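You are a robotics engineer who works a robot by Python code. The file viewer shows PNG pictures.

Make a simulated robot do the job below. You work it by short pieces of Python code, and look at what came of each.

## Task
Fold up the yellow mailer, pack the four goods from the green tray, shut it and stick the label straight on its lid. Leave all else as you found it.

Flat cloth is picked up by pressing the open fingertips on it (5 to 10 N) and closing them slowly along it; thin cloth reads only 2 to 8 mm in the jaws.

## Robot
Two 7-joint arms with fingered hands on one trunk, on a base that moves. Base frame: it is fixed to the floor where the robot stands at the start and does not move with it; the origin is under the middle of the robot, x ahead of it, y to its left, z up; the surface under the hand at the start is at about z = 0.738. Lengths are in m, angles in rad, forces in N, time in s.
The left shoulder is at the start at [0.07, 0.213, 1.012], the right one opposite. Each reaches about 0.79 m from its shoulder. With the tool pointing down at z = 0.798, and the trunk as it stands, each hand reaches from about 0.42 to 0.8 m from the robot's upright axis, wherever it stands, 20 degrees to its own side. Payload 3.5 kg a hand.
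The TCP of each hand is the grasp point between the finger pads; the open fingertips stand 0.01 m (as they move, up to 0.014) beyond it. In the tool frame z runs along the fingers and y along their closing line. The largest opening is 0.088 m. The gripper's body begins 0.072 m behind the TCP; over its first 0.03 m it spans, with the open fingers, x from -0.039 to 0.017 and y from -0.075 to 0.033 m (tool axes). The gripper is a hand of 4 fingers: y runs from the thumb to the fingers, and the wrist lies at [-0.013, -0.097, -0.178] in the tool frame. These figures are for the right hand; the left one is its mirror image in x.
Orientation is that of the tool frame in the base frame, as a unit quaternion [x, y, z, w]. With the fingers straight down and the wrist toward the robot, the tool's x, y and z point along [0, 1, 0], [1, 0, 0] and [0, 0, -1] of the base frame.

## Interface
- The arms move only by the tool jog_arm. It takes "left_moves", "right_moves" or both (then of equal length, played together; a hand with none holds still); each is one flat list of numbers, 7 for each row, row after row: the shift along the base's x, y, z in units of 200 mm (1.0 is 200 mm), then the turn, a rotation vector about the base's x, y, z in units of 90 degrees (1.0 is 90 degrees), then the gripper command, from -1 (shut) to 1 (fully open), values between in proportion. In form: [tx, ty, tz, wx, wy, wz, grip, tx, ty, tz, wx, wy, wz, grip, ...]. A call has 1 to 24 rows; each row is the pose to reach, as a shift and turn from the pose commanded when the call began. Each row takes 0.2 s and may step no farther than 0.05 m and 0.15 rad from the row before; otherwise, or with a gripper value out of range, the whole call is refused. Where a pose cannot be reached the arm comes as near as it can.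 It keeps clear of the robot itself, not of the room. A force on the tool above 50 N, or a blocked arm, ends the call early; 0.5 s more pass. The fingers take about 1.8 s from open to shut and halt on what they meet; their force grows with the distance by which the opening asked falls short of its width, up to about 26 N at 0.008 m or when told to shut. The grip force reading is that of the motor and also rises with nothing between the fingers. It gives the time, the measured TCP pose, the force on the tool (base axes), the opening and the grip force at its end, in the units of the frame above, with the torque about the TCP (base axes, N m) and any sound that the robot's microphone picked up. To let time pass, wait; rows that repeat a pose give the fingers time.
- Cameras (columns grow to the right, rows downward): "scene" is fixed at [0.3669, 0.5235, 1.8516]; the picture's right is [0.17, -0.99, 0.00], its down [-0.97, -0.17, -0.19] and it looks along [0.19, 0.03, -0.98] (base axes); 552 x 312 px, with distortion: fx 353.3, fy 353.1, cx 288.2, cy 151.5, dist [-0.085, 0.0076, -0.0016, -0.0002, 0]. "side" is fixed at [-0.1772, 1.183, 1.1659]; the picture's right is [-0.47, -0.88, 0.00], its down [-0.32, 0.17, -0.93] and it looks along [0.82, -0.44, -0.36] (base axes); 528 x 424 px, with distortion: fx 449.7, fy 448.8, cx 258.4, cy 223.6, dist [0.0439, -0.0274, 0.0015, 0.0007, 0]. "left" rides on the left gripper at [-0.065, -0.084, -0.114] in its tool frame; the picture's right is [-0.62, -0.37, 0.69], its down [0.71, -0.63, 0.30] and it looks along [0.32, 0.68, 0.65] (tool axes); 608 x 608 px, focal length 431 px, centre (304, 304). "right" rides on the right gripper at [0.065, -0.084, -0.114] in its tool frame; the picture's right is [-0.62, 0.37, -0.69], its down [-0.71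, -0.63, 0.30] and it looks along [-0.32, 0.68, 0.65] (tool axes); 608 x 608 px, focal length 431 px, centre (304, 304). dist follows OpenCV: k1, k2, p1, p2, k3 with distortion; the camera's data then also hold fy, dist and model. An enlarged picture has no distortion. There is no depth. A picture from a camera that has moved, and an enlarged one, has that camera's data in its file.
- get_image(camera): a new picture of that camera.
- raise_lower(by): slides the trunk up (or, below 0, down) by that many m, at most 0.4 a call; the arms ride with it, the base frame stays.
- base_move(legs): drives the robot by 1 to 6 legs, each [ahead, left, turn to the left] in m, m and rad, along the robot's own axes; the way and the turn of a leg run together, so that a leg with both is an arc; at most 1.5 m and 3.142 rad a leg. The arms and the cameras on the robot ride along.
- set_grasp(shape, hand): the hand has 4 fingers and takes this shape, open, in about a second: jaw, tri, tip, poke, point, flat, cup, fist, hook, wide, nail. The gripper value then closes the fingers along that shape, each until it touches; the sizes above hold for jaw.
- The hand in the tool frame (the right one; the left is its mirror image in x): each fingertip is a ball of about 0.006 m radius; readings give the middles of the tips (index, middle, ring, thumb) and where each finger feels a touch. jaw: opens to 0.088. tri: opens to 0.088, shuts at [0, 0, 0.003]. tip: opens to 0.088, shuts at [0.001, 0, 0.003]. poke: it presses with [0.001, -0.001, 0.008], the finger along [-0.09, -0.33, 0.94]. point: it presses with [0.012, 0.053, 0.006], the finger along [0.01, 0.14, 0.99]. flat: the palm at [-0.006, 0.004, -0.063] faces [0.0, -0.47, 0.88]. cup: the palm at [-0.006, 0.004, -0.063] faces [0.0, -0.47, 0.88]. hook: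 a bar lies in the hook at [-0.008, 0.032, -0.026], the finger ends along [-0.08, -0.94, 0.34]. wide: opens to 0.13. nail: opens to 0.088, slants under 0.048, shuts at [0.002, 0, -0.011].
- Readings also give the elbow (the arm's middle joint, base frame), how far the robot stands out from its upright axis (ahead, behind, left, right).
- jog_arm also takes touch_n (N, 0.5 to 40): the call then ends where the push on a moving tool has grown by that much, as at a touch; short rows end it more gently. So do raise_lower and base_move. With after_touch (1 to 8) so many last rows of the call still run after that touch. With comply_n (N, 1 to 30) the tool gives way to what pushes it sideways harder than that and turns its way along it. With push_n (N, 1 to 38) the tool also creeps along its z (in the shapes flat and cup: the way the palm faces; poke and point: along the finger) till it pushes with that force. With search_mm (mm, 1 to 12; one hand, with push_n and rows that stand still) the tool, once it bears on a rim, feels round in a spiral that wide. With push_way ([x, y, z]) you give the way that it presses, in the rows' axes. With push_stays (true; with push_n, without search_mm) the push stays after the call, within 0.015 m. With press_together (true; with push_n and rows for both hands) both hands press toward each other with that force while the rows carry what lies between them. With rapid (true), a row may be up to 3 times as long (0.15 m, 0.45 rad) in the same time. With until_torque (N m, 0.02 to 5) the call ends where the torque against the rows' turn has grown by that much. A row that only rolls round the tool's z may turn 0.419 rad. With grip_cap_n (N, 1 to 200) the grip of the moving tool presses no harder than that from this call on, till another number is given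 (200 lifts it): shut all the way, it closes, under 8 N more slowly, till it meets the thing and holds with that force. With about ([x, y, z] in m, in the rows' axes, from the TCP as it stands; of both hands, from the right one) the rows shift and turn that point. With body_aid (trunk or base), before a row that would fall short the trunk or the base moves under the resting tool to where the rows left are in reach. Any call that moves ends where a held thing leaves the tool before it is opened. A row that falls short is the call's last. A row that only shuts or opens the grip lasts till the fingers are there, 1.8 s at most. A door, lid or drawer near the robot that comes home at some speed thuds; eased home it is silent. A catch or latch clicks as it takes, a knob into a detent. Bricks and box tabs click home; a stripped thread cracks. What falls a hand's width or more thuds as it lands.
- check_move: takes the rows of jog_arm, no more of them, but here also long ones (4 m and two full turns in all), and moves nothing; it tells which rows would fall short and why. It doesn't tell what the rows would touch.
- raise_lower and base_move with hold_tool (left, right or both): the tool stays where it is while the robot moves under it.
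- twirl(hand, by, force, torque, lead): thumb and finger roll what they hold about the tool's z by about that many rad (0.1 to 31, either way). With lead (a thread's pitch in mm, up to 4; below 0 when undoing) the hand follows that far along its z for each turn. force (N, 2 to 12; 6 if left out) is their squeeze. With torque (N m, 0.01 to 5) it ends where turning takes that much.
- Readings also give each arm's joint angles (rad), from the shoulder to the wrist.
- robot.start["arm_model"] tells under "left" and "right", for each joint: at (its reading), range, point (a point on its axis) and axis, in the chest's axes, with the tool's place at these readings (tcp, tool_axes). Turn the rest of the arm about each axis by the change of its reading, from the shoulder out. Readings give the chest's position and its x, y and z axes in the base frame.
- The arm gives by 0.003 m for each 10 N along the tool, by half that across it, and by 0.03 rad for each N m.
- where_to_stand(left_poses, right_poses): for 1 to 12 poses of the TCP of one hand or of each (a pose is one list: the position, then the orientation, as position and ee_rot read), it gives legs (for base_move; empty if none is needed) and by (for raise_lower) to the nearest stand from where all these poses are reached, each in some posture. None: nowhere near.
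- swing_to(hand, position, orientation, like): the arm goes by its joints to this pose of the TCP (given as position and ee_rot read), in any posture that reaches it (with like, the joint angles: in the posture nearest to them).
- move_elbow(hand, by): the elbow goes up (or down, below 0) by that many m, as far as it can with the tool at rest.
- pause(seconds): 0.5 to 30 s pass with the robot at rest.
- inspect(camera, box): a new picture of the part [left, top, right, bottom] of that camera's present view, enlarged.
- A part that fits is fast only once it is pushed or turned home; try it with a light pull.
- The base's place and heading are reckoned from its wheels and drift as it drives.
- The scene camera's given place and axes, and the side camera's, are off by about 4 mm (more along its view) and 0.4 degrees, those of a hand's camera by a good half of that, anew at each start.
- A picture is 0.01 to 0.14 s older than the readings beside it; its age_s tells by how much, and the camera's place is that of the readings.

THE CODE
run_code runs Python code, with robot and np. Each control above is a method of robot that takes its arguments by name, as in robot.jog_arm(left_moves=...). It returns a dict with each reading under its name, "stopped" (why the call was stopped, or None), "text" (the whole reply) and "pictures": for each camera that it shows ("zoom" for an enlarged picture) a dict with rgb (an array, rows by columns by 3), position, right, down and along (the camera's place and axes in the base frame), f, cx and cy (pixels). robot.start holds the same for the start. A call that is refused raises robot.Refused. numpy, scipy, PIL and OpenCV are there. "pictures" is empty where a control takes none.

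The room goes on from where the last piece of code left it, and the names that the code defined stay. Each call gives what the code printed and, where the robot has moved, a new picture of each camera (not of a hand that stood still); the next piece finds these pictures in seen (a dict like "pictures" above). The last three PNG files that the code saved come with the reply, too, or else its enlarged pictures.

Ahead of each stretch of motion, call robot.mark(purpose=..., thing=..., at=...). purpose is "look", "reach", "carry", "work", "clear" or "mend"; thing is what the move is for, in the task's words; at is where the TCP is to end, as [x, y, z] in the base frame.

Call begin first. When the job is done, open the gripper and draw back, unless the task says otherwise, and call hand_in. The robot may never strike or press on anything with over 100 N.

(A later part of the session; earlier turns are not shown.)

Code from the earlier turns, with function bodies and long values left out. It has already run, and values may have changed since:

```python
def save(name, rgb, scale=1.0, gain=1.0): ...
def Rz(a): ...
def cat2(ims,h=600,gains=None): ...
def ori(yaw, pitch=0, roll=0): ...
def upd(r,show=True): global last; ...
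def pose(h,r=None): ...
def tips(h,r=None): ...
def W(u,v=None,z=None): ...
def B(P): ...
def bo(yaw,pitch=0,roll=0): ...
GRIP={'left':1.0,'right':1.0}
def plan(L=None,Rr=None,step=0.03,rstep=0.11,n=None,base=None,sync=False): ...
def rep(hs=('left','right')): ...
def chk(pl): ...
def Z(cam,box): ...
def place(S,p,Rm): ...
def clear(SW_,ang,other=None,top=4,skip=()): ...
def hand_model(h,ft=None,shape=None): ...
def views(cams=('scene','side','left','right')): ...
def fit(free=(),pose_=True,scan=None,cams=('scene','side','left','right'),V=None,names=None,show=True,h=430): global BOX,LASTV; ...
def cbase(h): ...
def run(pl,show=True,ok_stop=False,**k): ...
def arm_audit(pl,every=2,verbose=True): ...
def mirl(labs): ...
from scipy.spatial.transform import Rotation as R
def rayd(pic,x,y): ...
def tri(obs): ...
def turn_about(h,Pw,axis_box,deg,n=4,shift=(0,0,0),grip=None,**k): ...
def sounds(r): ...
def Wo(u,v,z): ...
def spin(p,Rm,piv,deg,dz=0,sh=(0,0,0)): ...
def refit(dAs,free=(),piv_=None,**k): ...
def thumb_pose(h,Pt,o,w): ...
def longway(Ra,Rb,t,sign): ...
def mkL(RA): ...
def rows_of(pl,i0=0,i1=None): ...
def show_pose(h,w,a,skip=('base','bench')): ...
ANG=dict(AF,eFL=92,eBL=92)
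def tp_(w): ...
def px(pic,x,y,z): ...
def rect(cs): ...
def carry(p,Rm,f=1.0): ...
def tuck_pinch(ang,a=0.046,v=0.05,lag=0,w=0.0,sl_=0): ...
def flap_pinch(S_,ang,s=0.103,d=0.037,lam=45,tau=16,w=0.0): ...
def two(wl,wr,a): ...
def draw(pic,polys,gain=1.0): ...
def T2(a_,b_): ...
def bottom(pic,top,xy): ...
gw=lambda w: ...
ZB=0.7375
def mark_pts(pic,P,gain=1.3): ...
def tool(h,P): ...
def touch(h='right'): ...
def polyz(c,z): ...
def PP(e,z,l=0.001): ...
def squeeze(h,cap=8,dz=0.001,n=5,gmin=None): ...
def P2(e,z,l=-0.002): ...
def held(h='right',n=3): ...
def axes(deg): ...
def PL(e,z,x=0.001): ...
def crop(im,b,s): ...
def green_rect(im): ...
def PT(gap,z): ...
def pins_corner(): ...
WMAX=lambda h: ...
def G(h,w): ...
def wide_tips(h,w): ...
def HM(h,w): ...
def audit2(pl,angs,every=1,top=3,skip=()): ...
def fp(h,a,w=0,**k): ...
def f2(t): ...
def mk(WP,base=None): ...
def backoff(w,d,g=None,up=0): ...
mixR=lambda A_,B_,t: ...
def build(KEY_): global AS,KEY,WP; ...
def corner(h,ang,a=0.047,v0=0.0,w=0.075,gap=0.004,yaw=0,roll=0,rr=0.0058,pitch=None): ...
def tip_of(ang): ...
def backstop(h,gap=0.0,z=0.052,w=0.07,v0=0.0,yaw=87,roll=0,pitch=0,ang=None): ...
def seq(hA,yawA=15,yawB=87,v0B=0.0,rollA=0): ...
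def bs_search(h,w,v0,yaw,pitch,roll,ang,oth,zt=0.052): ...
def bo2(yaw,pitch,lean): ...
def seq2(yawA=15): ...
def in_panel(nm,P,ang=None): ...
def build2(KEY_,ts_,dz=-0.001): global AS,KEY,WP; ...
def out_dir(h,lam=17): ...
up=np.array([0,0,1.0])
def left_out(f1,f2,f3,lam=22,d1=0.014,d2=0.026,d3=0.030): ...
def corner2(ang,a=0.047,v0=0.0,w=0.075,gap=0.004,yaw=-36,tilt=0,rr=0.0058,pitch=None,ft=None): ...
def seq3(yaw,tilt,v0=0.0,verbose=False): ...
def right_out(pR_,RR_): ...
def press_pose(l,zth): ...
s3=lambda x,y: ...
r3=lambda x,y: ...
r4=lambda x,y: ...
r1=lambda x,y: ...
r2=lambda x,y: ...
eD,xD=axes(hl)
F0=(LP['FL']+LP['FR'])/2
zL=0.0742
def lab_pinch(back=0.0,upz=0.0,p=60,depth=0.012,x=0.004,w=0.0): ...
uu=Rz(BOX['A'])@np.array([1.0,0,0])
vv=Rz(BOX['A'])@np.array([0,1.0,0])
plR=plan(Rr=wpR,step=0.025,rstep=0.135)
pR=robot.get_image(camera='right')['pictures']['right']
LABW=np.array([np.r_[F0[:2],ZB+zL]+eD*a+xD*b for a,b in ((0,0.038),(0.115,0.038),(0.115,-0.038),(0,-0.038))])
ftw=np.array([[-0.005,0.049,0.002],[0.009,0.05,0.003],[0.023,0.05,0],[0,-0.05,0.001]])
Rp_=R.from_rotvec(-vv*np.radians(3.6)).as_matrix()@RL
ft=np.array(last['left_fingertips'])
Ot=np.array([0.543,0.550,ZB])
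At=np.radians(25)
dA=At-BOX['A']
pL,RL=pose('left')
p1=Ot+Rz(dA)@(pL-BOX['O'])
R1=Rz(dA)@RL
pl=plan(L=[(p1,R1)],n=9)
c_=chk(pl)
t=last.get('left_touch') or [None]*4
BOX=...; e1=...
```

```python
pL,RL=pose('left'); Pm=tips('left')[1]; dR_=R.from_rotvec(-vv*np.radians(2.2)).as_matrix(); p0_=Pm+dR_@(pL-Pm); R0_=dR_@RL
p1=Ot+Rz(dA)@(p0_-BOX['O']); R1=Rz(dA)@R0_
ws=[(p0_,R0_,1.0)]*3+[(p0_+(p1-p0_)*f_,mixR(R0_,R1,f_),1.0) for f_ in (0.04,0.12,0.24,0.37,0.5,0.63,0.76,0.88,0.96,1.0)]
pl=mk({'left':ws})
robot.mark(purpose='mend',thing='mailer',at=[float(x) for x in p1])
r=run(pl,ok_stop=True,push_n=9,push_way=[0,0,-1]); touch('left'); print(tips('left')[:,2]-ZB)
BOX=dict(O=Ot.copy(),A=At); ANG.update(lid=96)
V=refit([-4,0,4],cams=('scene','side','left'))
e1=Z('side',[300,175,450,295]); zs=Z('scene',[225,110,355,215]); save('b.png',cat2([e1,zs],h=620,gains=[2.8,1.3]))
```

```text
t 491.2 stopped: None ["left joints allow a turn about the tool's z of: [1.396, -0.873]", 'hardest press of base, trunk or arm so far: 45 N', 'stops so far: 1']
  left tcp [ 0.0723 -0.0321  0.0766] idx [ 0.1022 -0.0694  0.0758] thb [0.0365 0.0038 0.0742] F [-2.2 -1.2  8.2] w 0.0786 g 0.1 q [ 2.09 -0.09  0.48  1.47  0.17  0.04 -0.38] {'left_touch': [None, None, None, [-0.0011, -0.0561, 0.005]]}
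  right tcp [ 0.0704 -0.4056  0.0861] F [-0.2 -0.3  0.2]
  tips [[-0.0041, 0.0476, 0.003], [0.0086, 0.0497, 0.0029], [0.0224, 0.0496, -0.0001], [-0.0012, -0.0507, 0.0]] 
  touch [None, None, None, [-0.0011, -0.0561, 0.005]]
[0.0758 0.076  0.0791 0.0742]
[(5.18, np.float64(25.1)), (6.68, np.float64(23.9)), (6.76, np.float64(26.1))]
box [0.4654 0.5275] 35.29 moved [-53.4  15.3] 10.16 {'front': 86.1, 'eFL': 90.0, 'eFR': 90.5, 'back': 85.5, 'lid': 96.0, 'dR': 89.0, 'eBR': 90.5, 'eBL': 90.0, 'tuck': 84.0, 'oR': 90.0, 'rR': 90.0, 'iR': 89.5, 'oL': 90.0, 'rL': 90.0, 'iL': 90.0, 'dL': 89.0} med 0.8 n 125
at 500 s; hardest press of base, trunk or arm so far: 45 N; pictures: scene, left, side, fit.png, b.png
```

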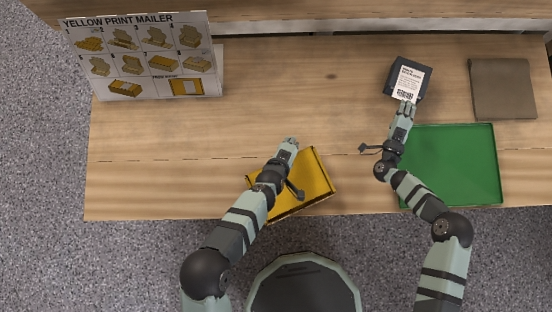

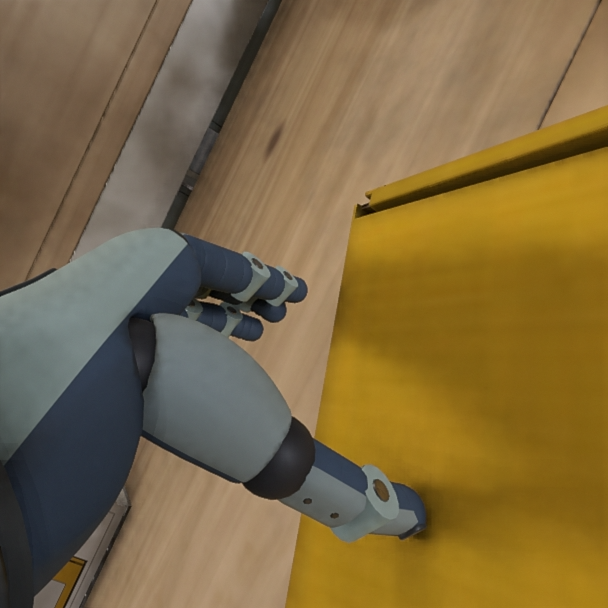

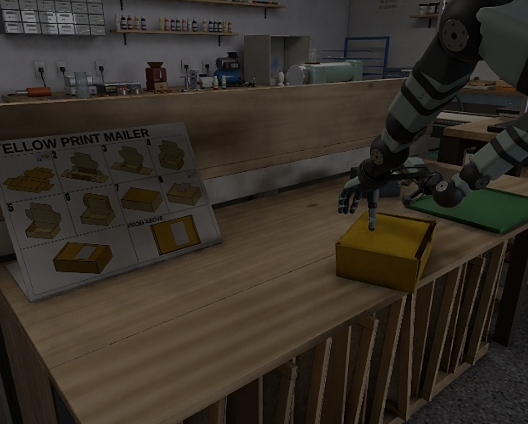

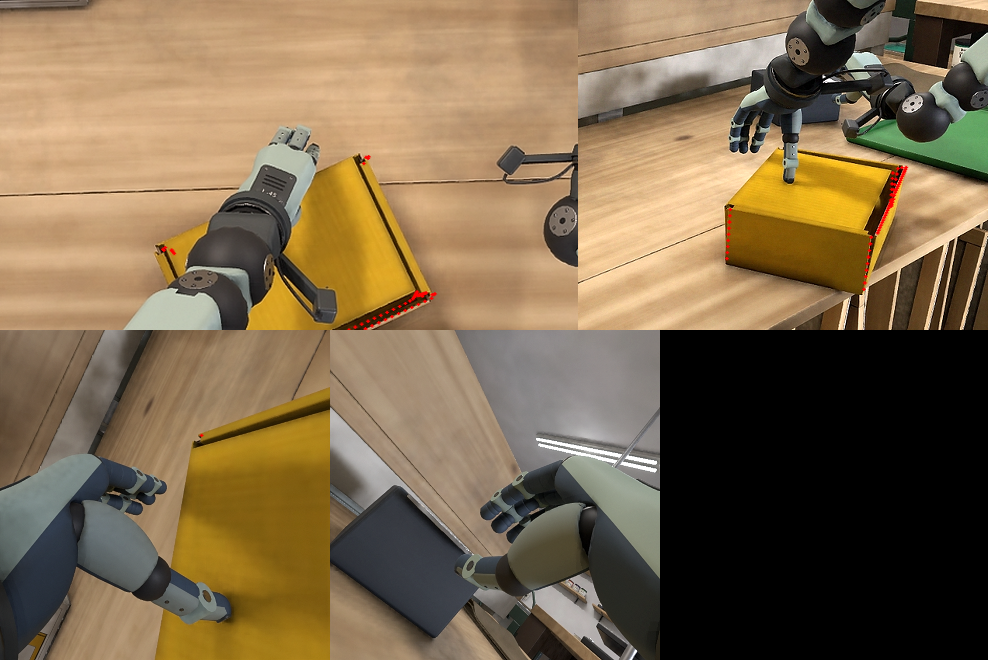

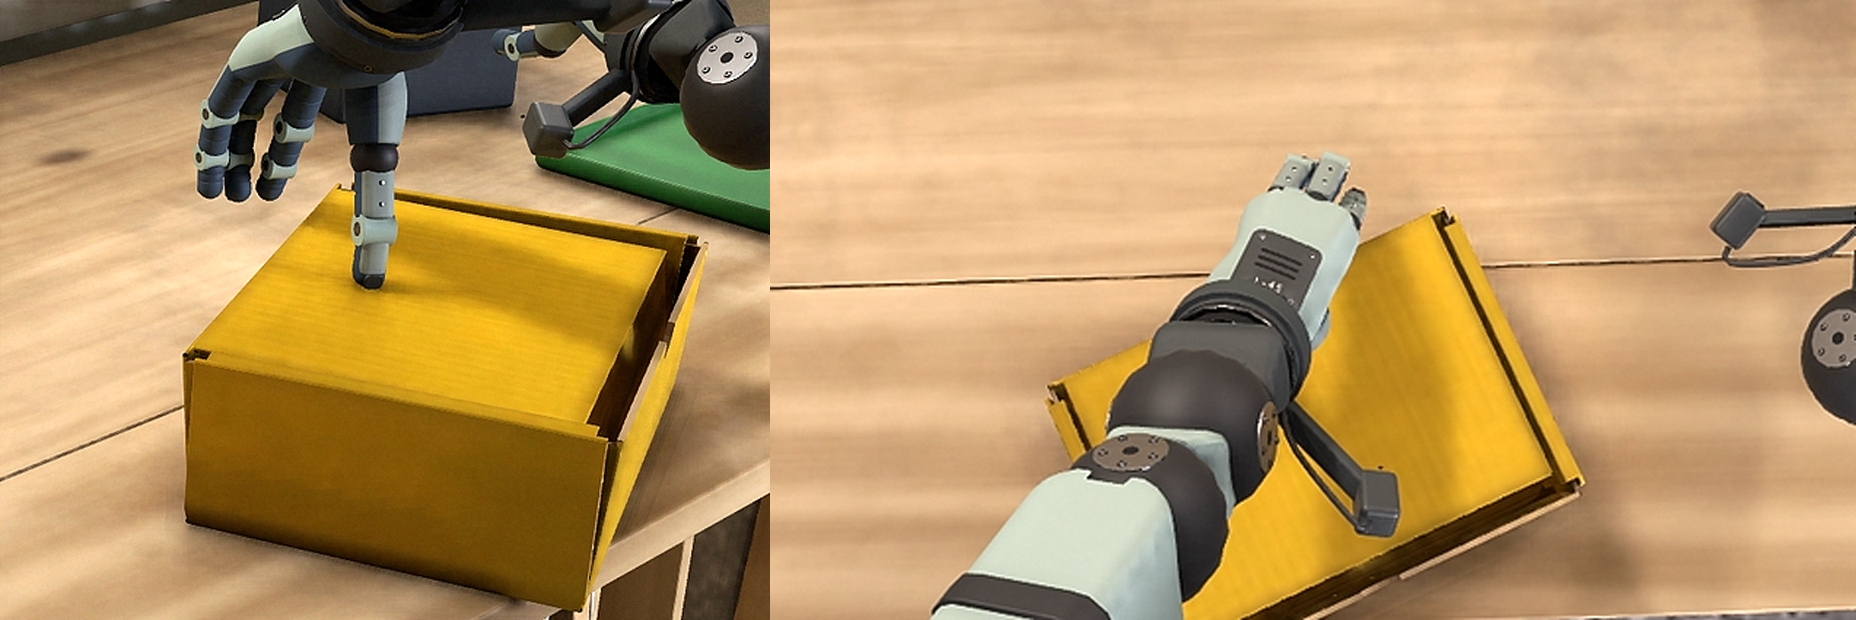

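```python
BOX=dict(O=np.array([0.461,0.5329,ZB]),A=np.radians(35.3)); ANG.update(lid=96.5); fit([],V=views(('scene','side','left')),show=False)
uu=Rz(BOX['A'])@np.array([1.0,0,0]); vv=Rz(BOX['A'])@np.array([0,1.0,0]); pL,RL=pose('left'); ft=np.array(last['left_fingertips'])
def thumb_at(P,o): return (P-o@ft[3],o,1.0)
pushd=np.array([np.cos(np.radians(14)),np.sin(np.radians(14)),0])
for pitch,tilt,yaw in ((14,15,-36),(10,22,-36),(18,10,-40)):
    o=Rz(BOX['A'])@R.from_euler('y',-np.radians(pitch)).as_matrix()@R.from_euler('x',-np.radians(tilt)).as_matrix()@ori(yaw,0,0)
    Ts=W(-0.094,0.046,0.056)
    ws=[(pL+up*0.014,RL,1.0),thumb_at(W(-0.04,0.03,0.100),mixR(RL,o,0.5)),thumb_at(W(-0.090,0.045,0.090),o),thumb_at(Ts,o),thumb_at(Ts+pushd*0.095,o)]
    pl=plan(L=ws,step=0.018,rstep=0.1); print(pitch,tilt,yaw,chk(pl)[:200]); print(B(ws[3][0]+ft@o.T).round(3).tolist(),clear(place(hand_model('left'),ws[3][0],o),ANG,top=4,skip=('base',)))
```

```text
box [0.4613 0.5332] 35.33 moved [0.4 0.1] 0.03 {'front': 86.1, 'eFL': 90.0, 'eFR': 90.5, 'back': 85.5, 'lid': 96.5, 'dR': 89.0, 'eBR': 90.5, 'eBL': 90.0, 'tuck': 84.0, 'oR': 90.0, 'rR': 90.0, 'iR': 89.5, 'oL': 90.0, 'rL': 90.0, 'iL': 90.0, 'dL': 89.0} med 0.61 n 163
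14 15 -36 N=16 every row is in reach
[[-0.022, -0.013, 0.087], [-0.012, -0.004, 0.087], [-0.004, 0.008, 0.089], [-0.094, 0.046, 0.056]] thumb/front 7 middle/lid 14 index/lid 14 ring/lid 16
10 22 -36 N=16 every row is in reach
[[-0.021, -0.011, 0.089], [-0.011, -0.002, 0.087], [-0.003, 0.009, 0.087], [-0.094, 0.046, 0.056]] thumb/front 6 ring/lid 14 middle/lid 14 index/lid 16
18 10 -40 N=16 every row is in reach
[[-0.027, -0.019, 0.087], [-0.017, -0.011, 0.088], [-0.009, 0.0, 0.092], [-0.094, 0.046, 0.056]] thumb/front 8 index/lid 14 middle/lid 15 ring/lid 19
at 504 s; hardest press of base, trunk or arm so far: 45 N; pictures: scene, side, 1279_zoom.png, 1280_zoom.png, 1281_zoom.png
```

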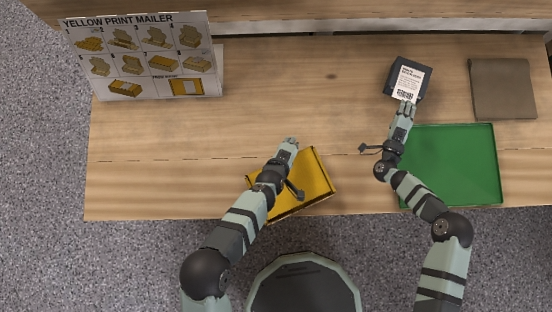

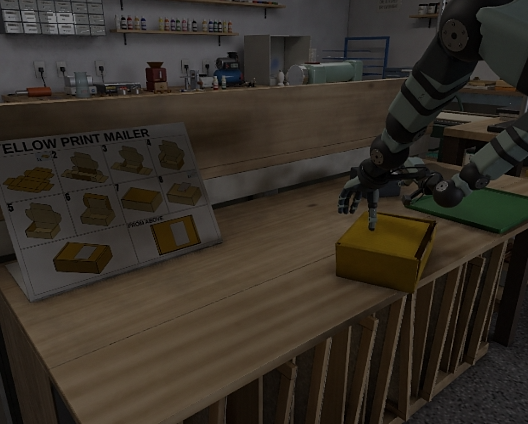

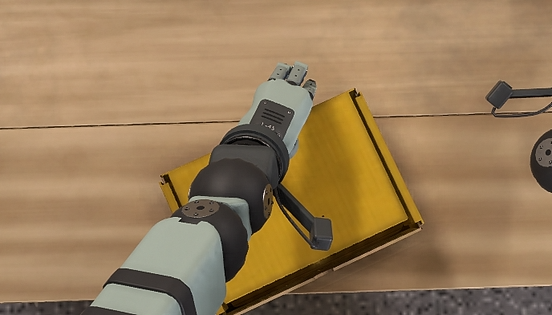

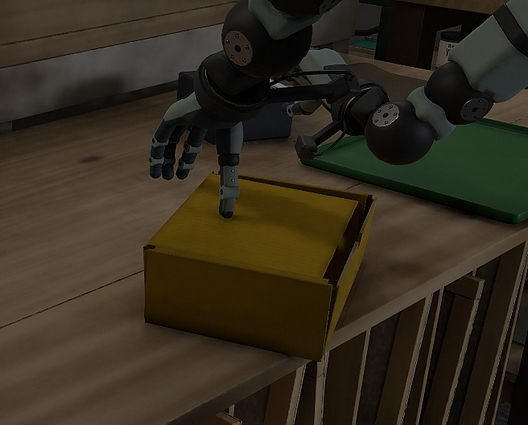

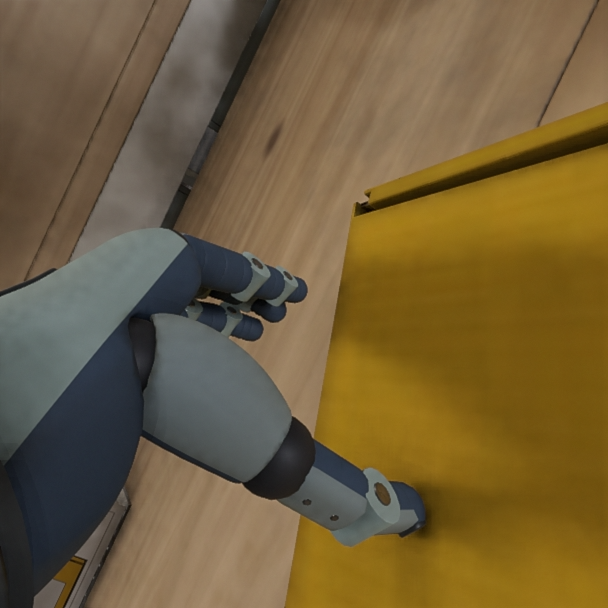

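```python
o=Rz(BOX['A'])@R.from_euler('y',-np.radians(12)).as_matrix()@R.from_euler('x',-np.radians(18)).as_matrix()@ori(-36,0,0)
Ts=W(-0.094,0.046,0.056); pL,RL=cbase('left')
ws=[(pL+up*0.018,RL,1.0),thumb_at(W(-0.04,0.03,0.100),mixR(RL,o,0.5)),thumb_at(W(-0.091,0.045,0.092),o),thumb_at(Ts,o)]
robot.mark(purpose='mend',thing='mailer',at=[float(x) for x in thumb_at(Ts+pushd*0.095,o)[0]])
pl=plan(L=ws,step=0.018,rstep=0.1,base={'left':(pL,RL)}); r=run(pl,ok_stop=True)
if r['stopped'] and 'left the tool' in r['stopped']:
    pl=plan(L=ws[1:],step=0.018,rstep=0.1); r=run(pl,ok_stop=True)
print(B(tips('left')).round(3).tolist())
if not r['stopped']:
    pl=plan(L=[thumb_at(Ts+pushd*0.095,o)],n=8); r=run(pl,ok_stop=True); touch('left')
    BOX=dict(O=BOX['O']+pushd*0.085,A=BOX['A']-np.radians(5))
    V=refit([-8,-4,0,4],cams=('scene','side','left'))
    e1=Z('side',[300,175,450,295]); zs=Z('scene',[225,110,355,215]); save('b.png',cat2([e1,zs],h=620,gains=[2.8,1.3]))
```

```text
t 506.8 stopped: None ["left joints allow a turn about the tool's z of: [0.0, 0.0]", 'hardest press of base, trunk or arm so far: 45 N', 'stops so far: 1']
  left tcp [-0.0549  0.0221  0.0737] idx [-0.0212 -0.0086  0.0882] thb [-0.091   0.05    0.0549] F [-0.1  0.9 -0.4] w 0.0819 g 0.0 q [ 2.16 -0.03  0.51  2.22  0.18  1.   -0.12] {}
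  right tcp [ 0.0701 -0.4055  0.0859] F [ 0.1 -0.1  0. ]
[[-0.021, -0.009, 0.088], [-0.012, 0.0, 0.088], [-0.004, 0.012, 0.089], [-0.091, 0.05, 0.055]]
t 508.8 stopped: None ["left joints allow a turn about the tool's z of: [3.84, -1.92]", 'hardest press of base, trunk or arm so far: 45 N', 'stops so far: 1']
  left tcp [ 0.0354 -0.0189  0.0745] idx [ 0.0693 -0.0495  0.0889] thb [-0.0019  0.0089  0.0555] F [-0.5  0.3 -1.2] w 0.0802 g 0.0 q [ 2.1  -0.04  0.44  1.85  0.03  0.69 -0.25] {'left_touch': [None, None, None, [0.0032, -0.0441, -0.001]]}
  right tcp [ 0.0705 -0.4055  0.0855] F [ 0.3 -0.6 -0.1]
  tips [[-0.0041, 0.0476, 0.003], [0.0086, 0.0497, 0.0029], [0.0224, 0.0496, -0.0001], [0.0003, -0.0502, 0.0015]] 
  touch [None, None, None, [0.0032, -0.0441, -0.001]]
[(0.64, np.float64(29.6)), (0.79, np.float64(29.4)), (0.91, np.float64(27.9)), (0.94, np.float64(27.5))]
box [0.5496 0.5476] 29.44 moved [0.7 0.2] -0.11 {'front': 86.1, 'eFL': 90.0, 'eFR': 90.5, 'back': 85.5, 'lid': 96.5, 'dR': 89.0, 'eBR': 90.5, 'eBL': 90.0, 'tuck': 84.0, 'oR': 90.0, 'rR': 90.0, 'iR': 89.5, 'oL': 90.0, 'rL': 90.0, 'iL': 90.0, 'dL': 89.0} med 0.61 n 144
at 519 s; hardest press of base, trunk or arm so far: 45 N; pictures: scene, left, side, fit.png, b.png
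```

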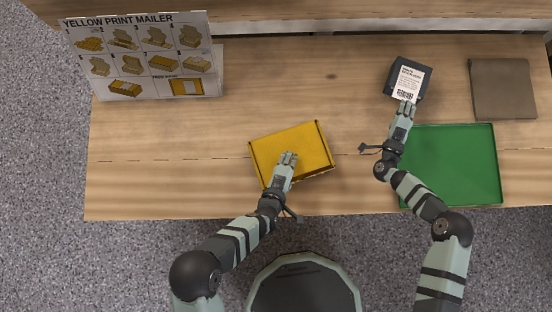

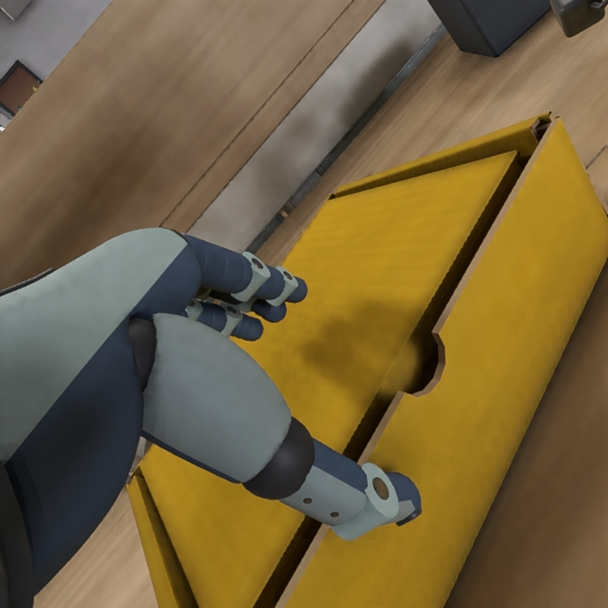

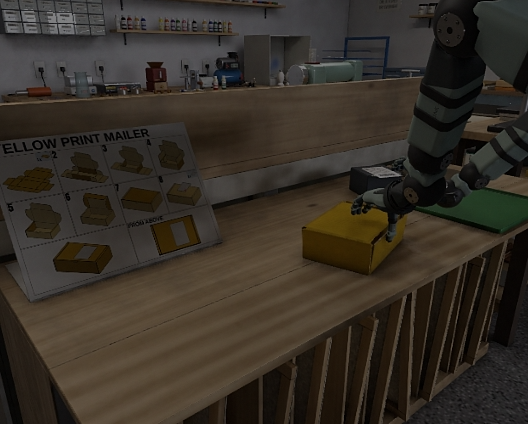

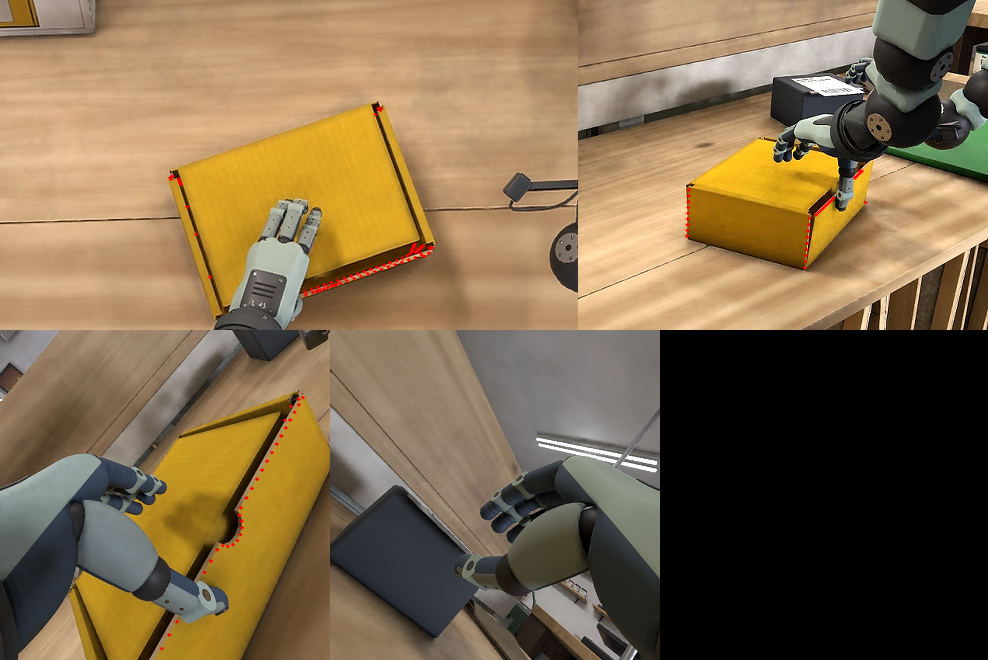

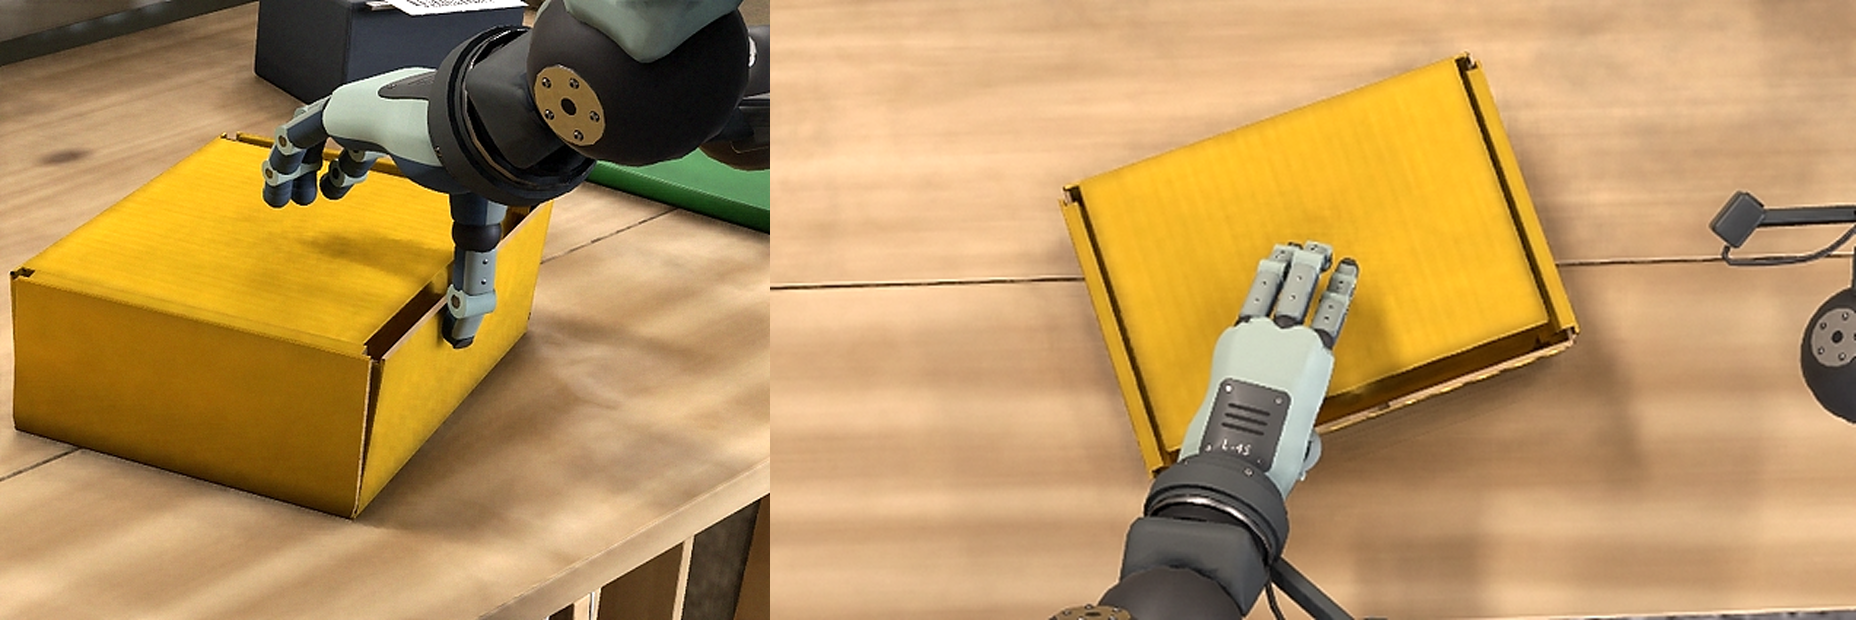

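```python
zz=Z('right',[110,270,290,450]); hs=[]
uu=Rz(BOX['A'])@np.array([1.0,0,0]); vv=Rz(BOX['A'])@np.array([0,1.0,0]); pL,RL=pose('left')
Rw=bo(-75,12,0); waitL=(W(0.035,0.085,0.155),Rw,G('left',0.02))
wl=[(pL-uu*0.006+up*0.012,RL,1.0),(pL-uu*0.002+up*0.045+vv*0.008,RL,0.6),(W(-0.005,0.065,0.148),mixR(RL,Rw,0.55),0.0),waitL]
zL=0.0755
wr=[lab_pinch(0.018,0.003,60,w=0.027),lab_pinch(0.0,0.002,60,w=0.022)]
pl=plan(L=wl,Rr=wr,step=0.018,rstep=0.1); c_=chk(pl); print(c_); audit2({'left':pl['left']},ANG,every=2,skip=('base','bench'),top=2); arm_audit(pl)
save('a.png',cat2([zz],h=900,gains=[1.4]))
```

```text
N=11 every row is in reach
0 l: thumb/front 5 thumb/lid 20
2 l: thumb/front 28 thumb/lid 35
4 l: thumb/lid 47 thumb/tuck 49
6 l: thumb/rL 61 thumb/iL 61
8 l: thumb/rL 67 thumb/iL 67
10 l: thumb/rL 72 thumb/iL 72
left arm clearance 178 mm ('bench', 0) lowest wrist 0.219
right arm clearance 23 mm ('tray', 10) lowest wrist 0.084
at 522 s; hardest press of base, trunk or arm so far: 45 N; pictures: scene, side, a.png
```

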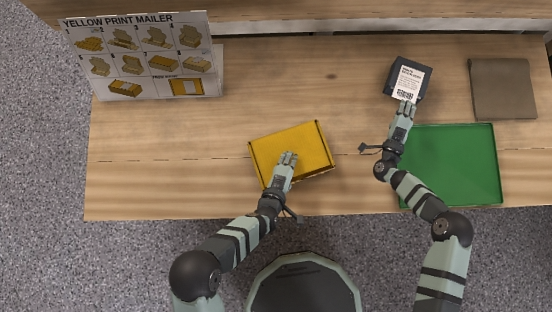

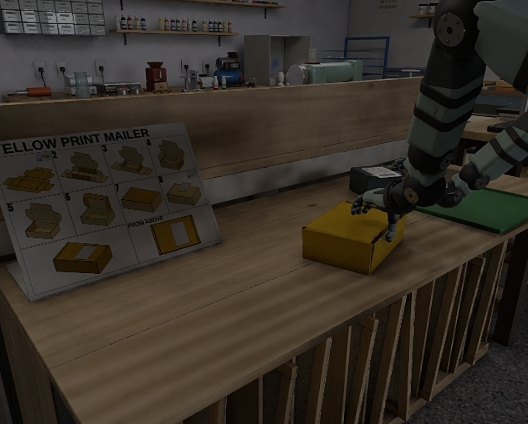

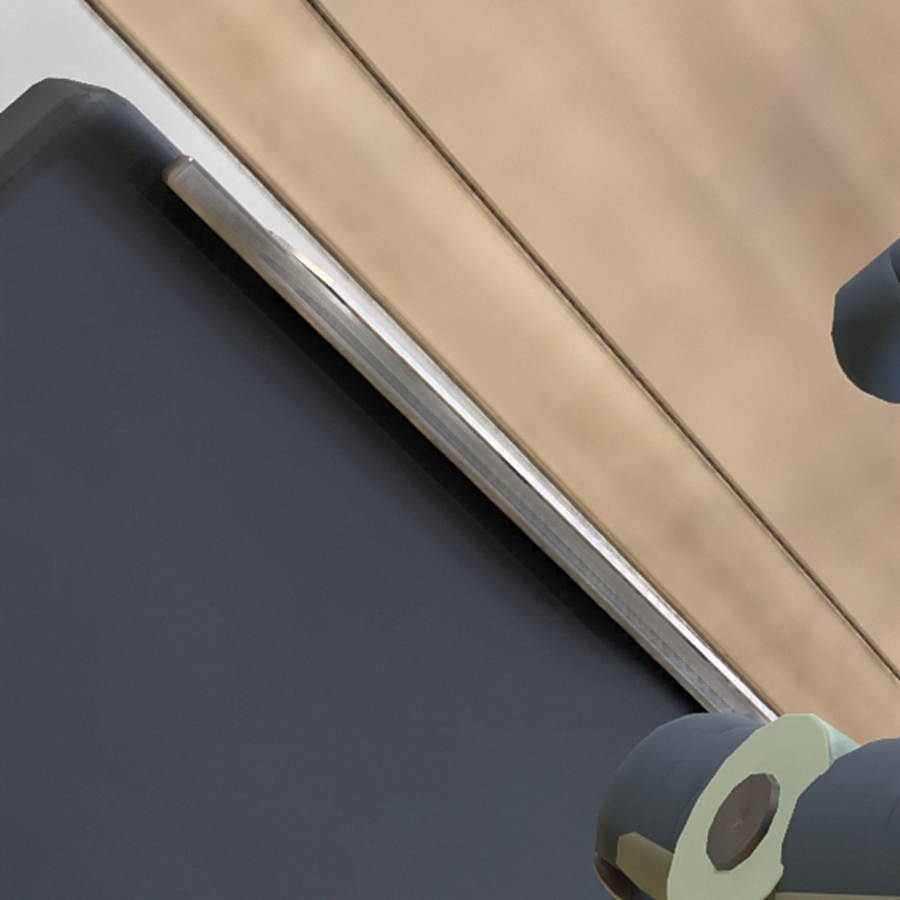

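```python
robot.mark(purpose='reach',thing='label',at=[float(x) for x in lab_pinch()[0]])
r=run(pl,ok_stop=True)
if r['stopped'] and 'left the tool' in r['stopped']:
    pl=plan(L=wl[1:],Rr=wr[1:],step=0.018,rstep=0.1); r=run(pl,ok_stop=True)
def in_lab(P): return np.c_[(P-F0)@eD,(P-F0)@xD,P[:,2]-ZB].round(4).tolist()
print(in_lab(tips('right')))
zz=Z('right',[170,260,390,480]); e1=Z('side',[345,145,445,225]); zs=Z('scene',[378,60,438,125])
save('a.png',cat2([zz,e1],h=700,gains=[1.4,2.8])); save('b.png',zs['rgb'],scale=2,gain=1.2)
```

```text
t 524.4 stopped: None ["left joints allow a turn about the tool's z of: [0.873, -2.269]", "right joints allow a turn about the tool's z of: [1.222, -2.793]", 'hardest press of base, trunk or arm so far: 45 N', 'stops so far: 1']
  left tcp [0.0338 0.0857 0.1552] idx [0.0326 0.0713 0.1556] thb [0.0307 0.0963 0.1525] F [-0.3  0.1 -0.4] w 0.0206 g 0.1 q [ 2.1   0.19  0.22  1.26 -0.56 -0.44 -0.87] {}
  right tcp [ 0.0602 -0.3909  0.0815] idx [ 0.0727 -0.3942  0.0949] thb [ 0.0556 -0.3872  0.0651] F [-0.3 -0.7  0.1] w 0.0217 g 0.1 q [ 1.48  0.48  0.57  0.95 -0.22  1.13 -0.72] {}
[[0.0222, 0.0099, 0.0949], [0.0225, -0.004, 0.0947], [0.0198, -0.0187, 0.0971], [0.0045, 0.0045, 0.0651]]
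at 524 s; hardest press of base, trunk or arm so far: 45 N; pictures: scene, right, left, side, a.png, b.png
```

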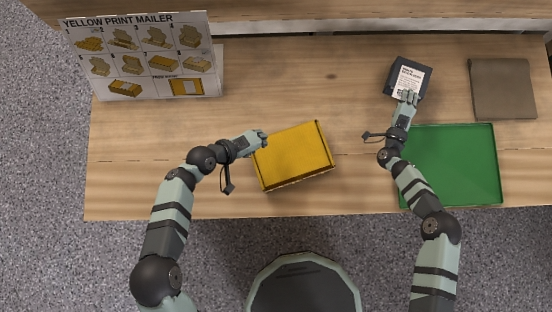

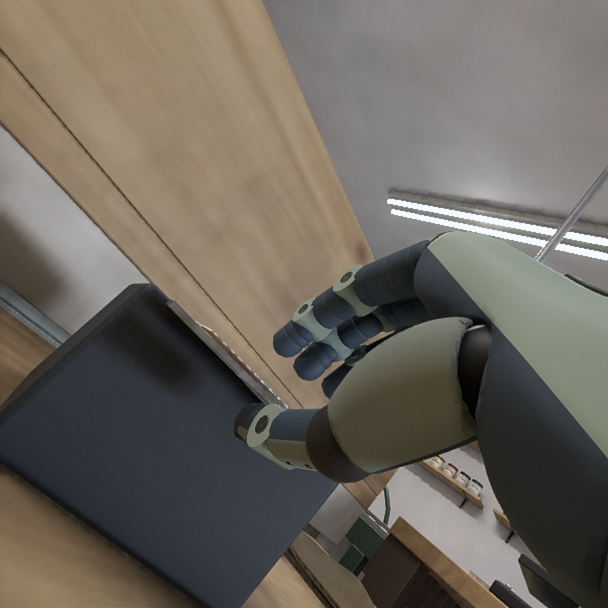

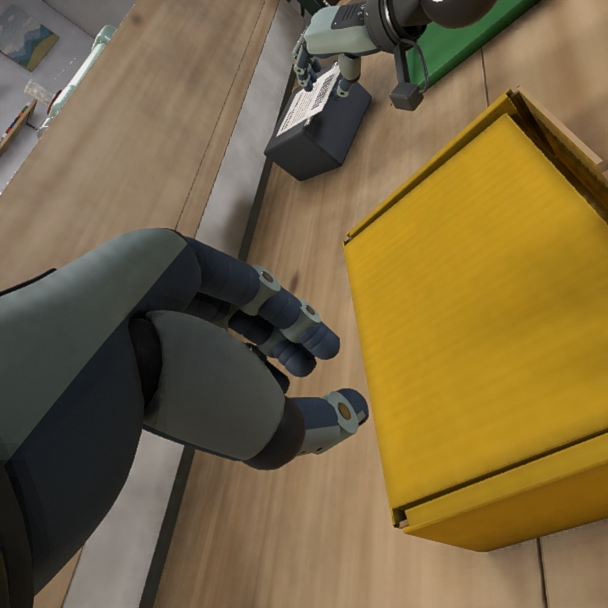

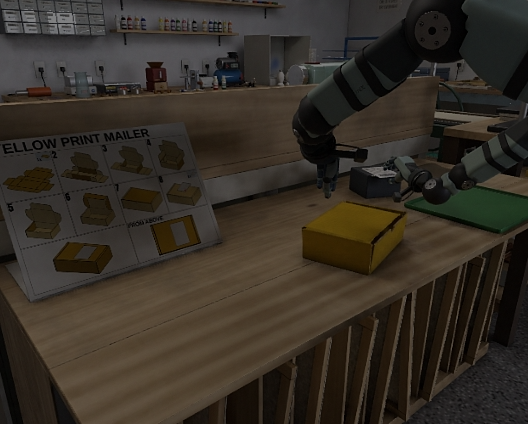

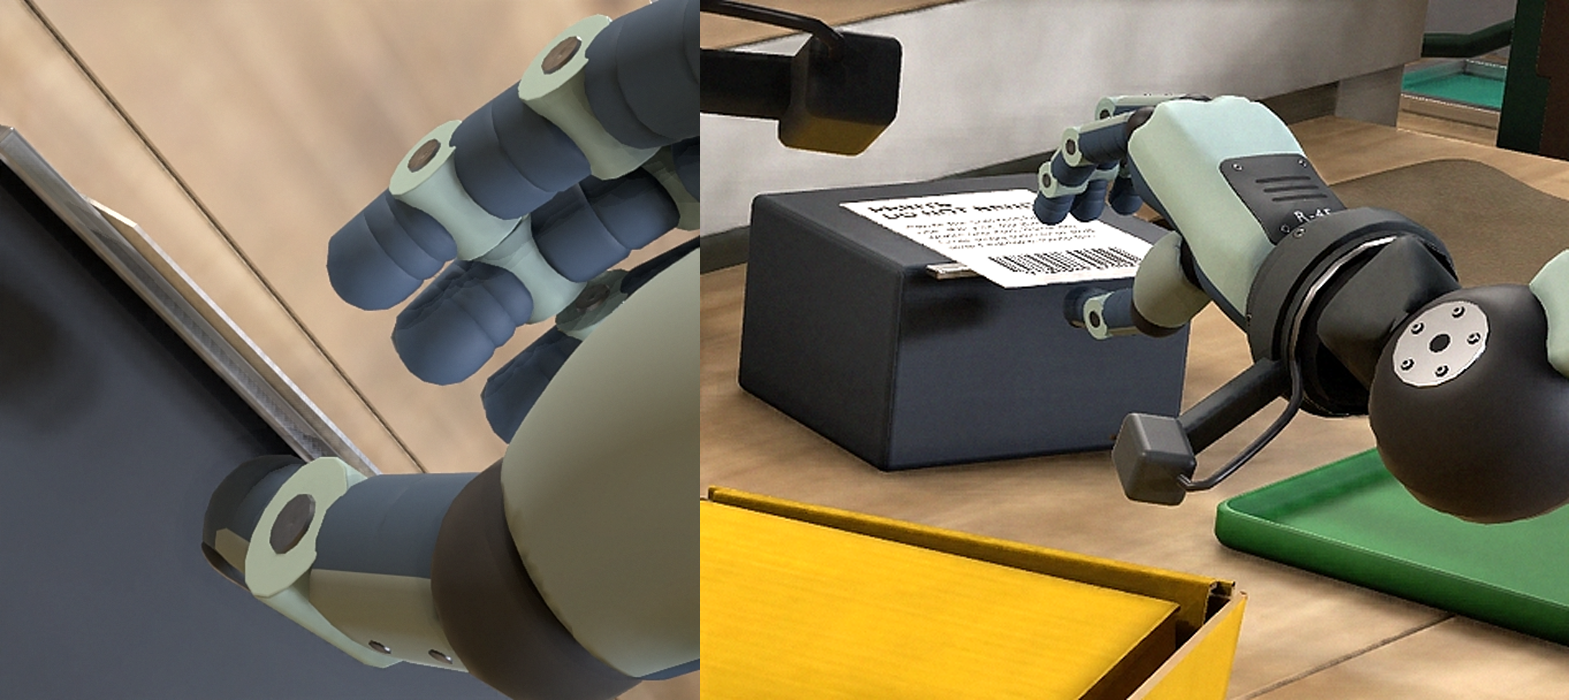

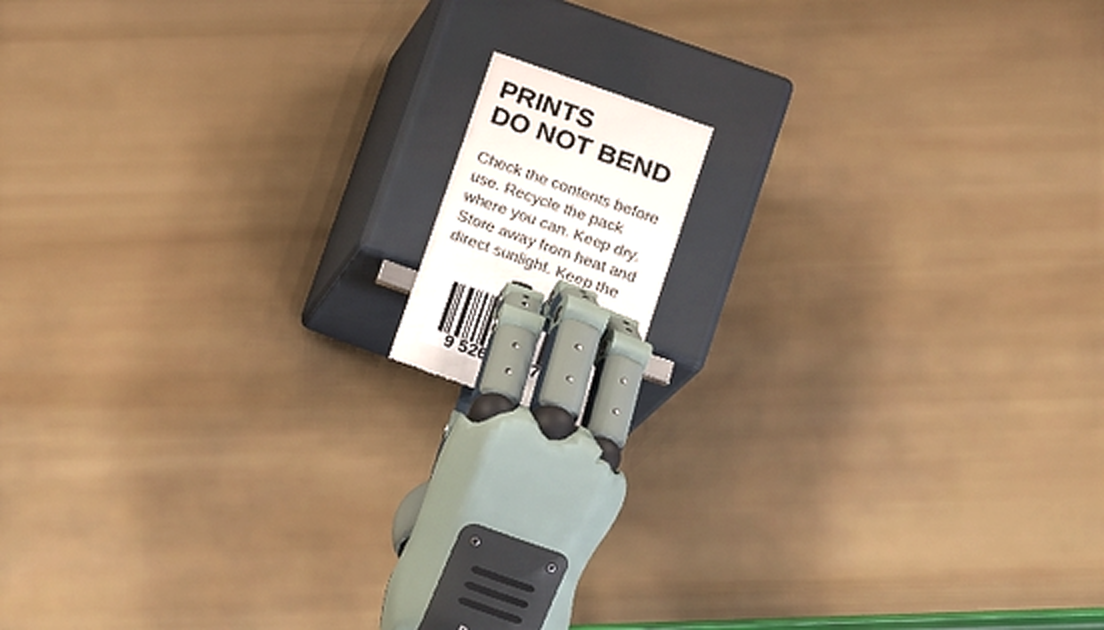

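```python
d_=eD*0.002-up*0.0015
r=robot.jog_arm(right_moves=[float(x) for x in list(d_/0.2)+[0,0,0,-1]]*5,grip_cap_n=15); upd(r,False); GRIP['right']=-1
if last['right_grasp_force']<10: r=robot.pause(seconds=0.5); upd(r,False)
rep(['right']); touch('right'); print(in_lab(tips('right')),last['right_torque'])
zz=Z('right',[170,260,390,480]); e1=Z('side',[345,145,445,225]); zs=Z('scene',[378,60,438,125])
save('a.png',cat2([zz,e1],h=700,gains=[1.4,2.8])); save('b.png',zs['rgb'],scale=2,gain=1.2)
```

```text
t 525.9 stopped: None ["right joints allow a turn about the tool's z of: [1.222, -2.793]", 'hardest press of base, trunk or arm so far: 45 N', 'stops so far: 1']
  left tcp [0.034  0.0859 0.1548] F [-0.4 -0.3  0.4]
  right tcp [ 0.0624 -0.3934  0.0817] idx [ 0.0688 -0.3937  0.0835] thb [ 0.0621 -0.3933  0.0761] F [ 1.8 -0.8  3.7] w 0.0001 g 14.7 q [ 1.47  0.48  0.57  0.92 -0.22  1.12 -0.71] {'right_touch': [[0.0038, 0.0011, 0.0037], [-0.0112, 0.0002, 0.0063], [-0.0226, -0.0007, 0.0019], [-0.0004, -0.0008, 0.0006]]}
  tips [[0.0039, 0.0041, 0.0036], [-0.01, 0.0049, 0.0028], [-0.0223, 0.0034, 0.0016], [-0.0001, -0.005, 0.0025]] 
  touch [[0.0038, 0.0011, 0.0037], [-0.0112, 0.0002, 0.0063], [-0.0226, -0.0007, 0.0019], [-0.0004, -0.0008, 0.0006]]
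[[0.0188, 0.0079, 0.0835], [0.0186, -0.006, 0.0846], [0.0168, -0.0183, 0.0839], [0.0134, 0.0039, 0.0761]] [-0.16, -0.03, -0.01]
at 526 s; hardest press of base, trunk or arm so far: 45 N; pictures: scene, right, side, a.png, b.png
```

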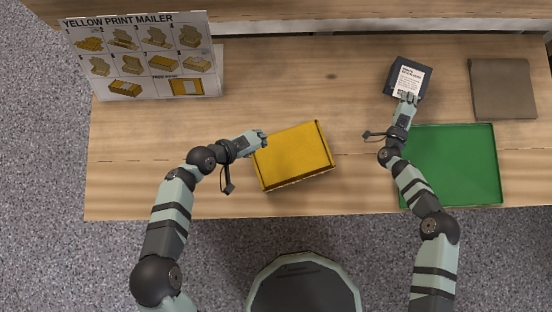

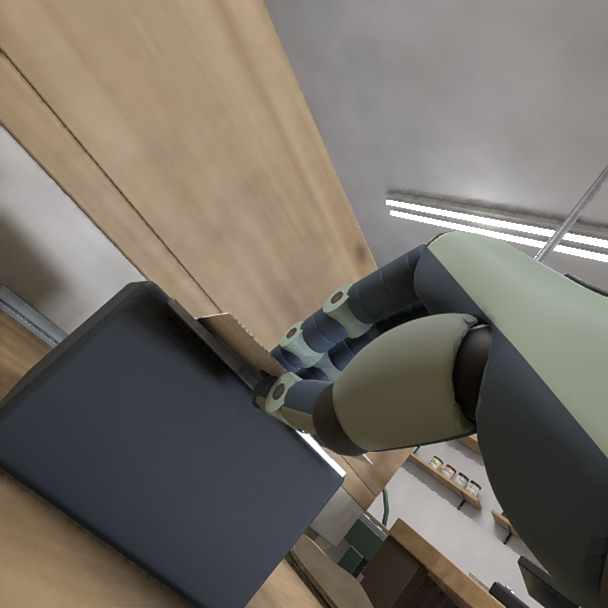

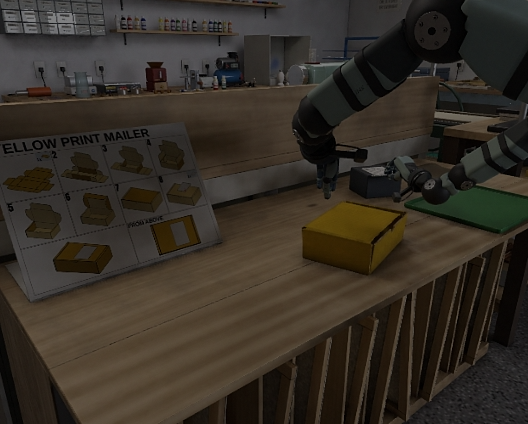

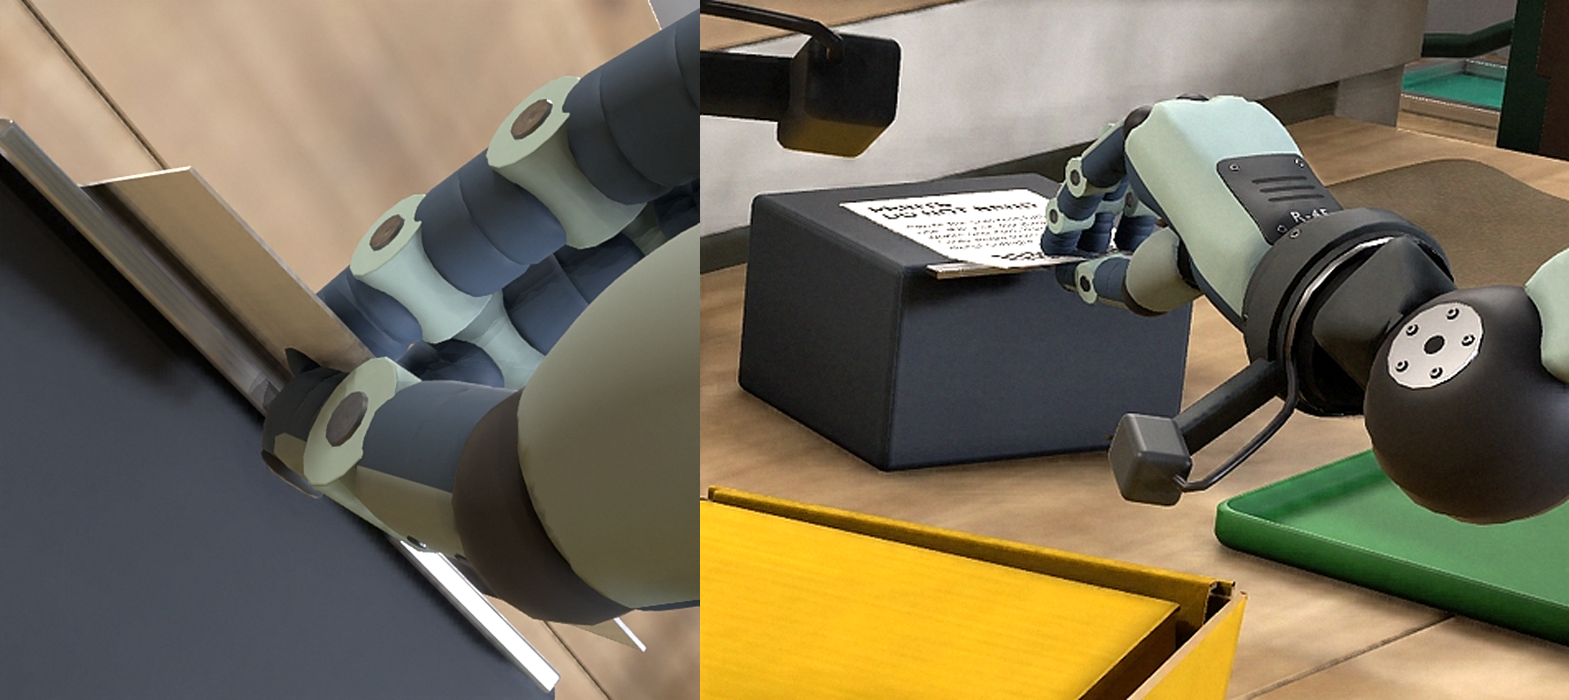

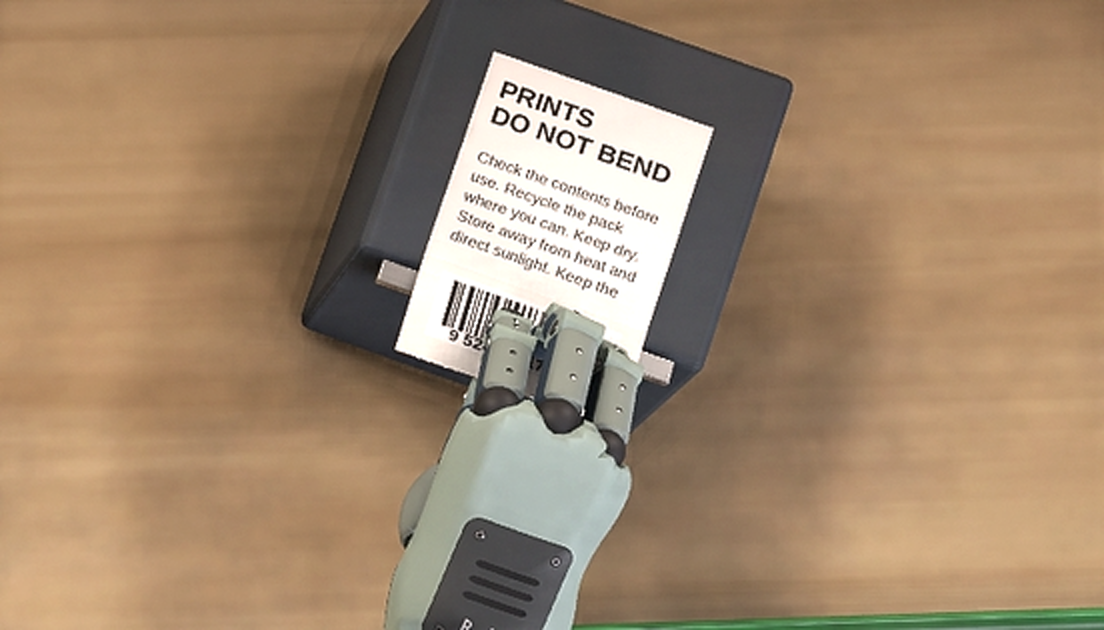

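```python
robot.mark(purpose='work',thing='label',at=[float(x) for x in pose('right')[0]+up*0.06+eD*0.012])
def relw(h,ds,**k):
    rows=[]
    for d in ds: rows+=[float(x) for x in np.array(d)/0.2]+[0,0,0,GRIP[h]]
    r=robot.jog_arm(**{h+'_moves':rows},**k); upd(r,False); rep([h]); return r
r=relw('right',[up*z+eD*z*0.2 for z in (0.005,0.010,0.015,0.020,0.025)],touch_n=7); touch('right'); print(in_lab(tips('right')),last['right_contact_force'],last['right_torque'])
zz=Z('right',[120,240,400,520]); e1=Z('side',[345,135,445,215]); zs=Z('scene',[378,55,438,120])
save('a.png',cat2([zz,e1],h=700,gains=[1.4,2.8])); save('b.png',zs['rgb'],scale=2,gain=1.2)
```

```text
t 527.4 stopped: None ["right joints allow a turn about the tool's z of: [1.222, -2.094]", 'hardest press of base, trunk or arm so far: 45 N', 'stops so far: 1']
  left tcp [0.0341 0.0857 0.1549] F [-0.7  0.3  0.3]
  right tcp [ 0.0641 -0.3955  0.1035] idx [ 0.0708 -0.3946  0.1054] thb [ 0.0645 -0.395   0.099 ] F [-0.  -0.2 -0.2] w 0.0001 g 15.2 q [ 1.54  0.5   0.57  0.99 -0.2   1.11 -0.73] {'right_touch': [[0.0055, 0.0014, 0.0041], [-0.0084, 0.0, 0.002], [-0.0197, -0.0054, -0.001], [0.0006, 0.0002, 0.0026]]}
  tips [[0.005, 0.004, 0.0031], [-0.0089, 0.0032, 0.0026], [-0.0232, -0.0015, -0.0016], [0.0007, -0.0039, 0.0023]] 
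  touch [[0.0055, 0.0014, 0.0041], [-0.0084, 0.0, 0.002], [-0.0197, -0.0054, -0.001], [0.0006, 0.0002, 0.0026]]
[[0.021, 0.0085, 0.1054], [0.0202, -0.0054, 0.105], [0.0143, -0.0197, 0.103], [0.0164, 0.0042, 0.099]] [0.1, -0.2, -0.2] [-0.01, -0.04, 0.02]
at 527 s; hardest press of base, trunk or arm so far: 45 N; pictures: scene, right, side, a.png, b.png
```

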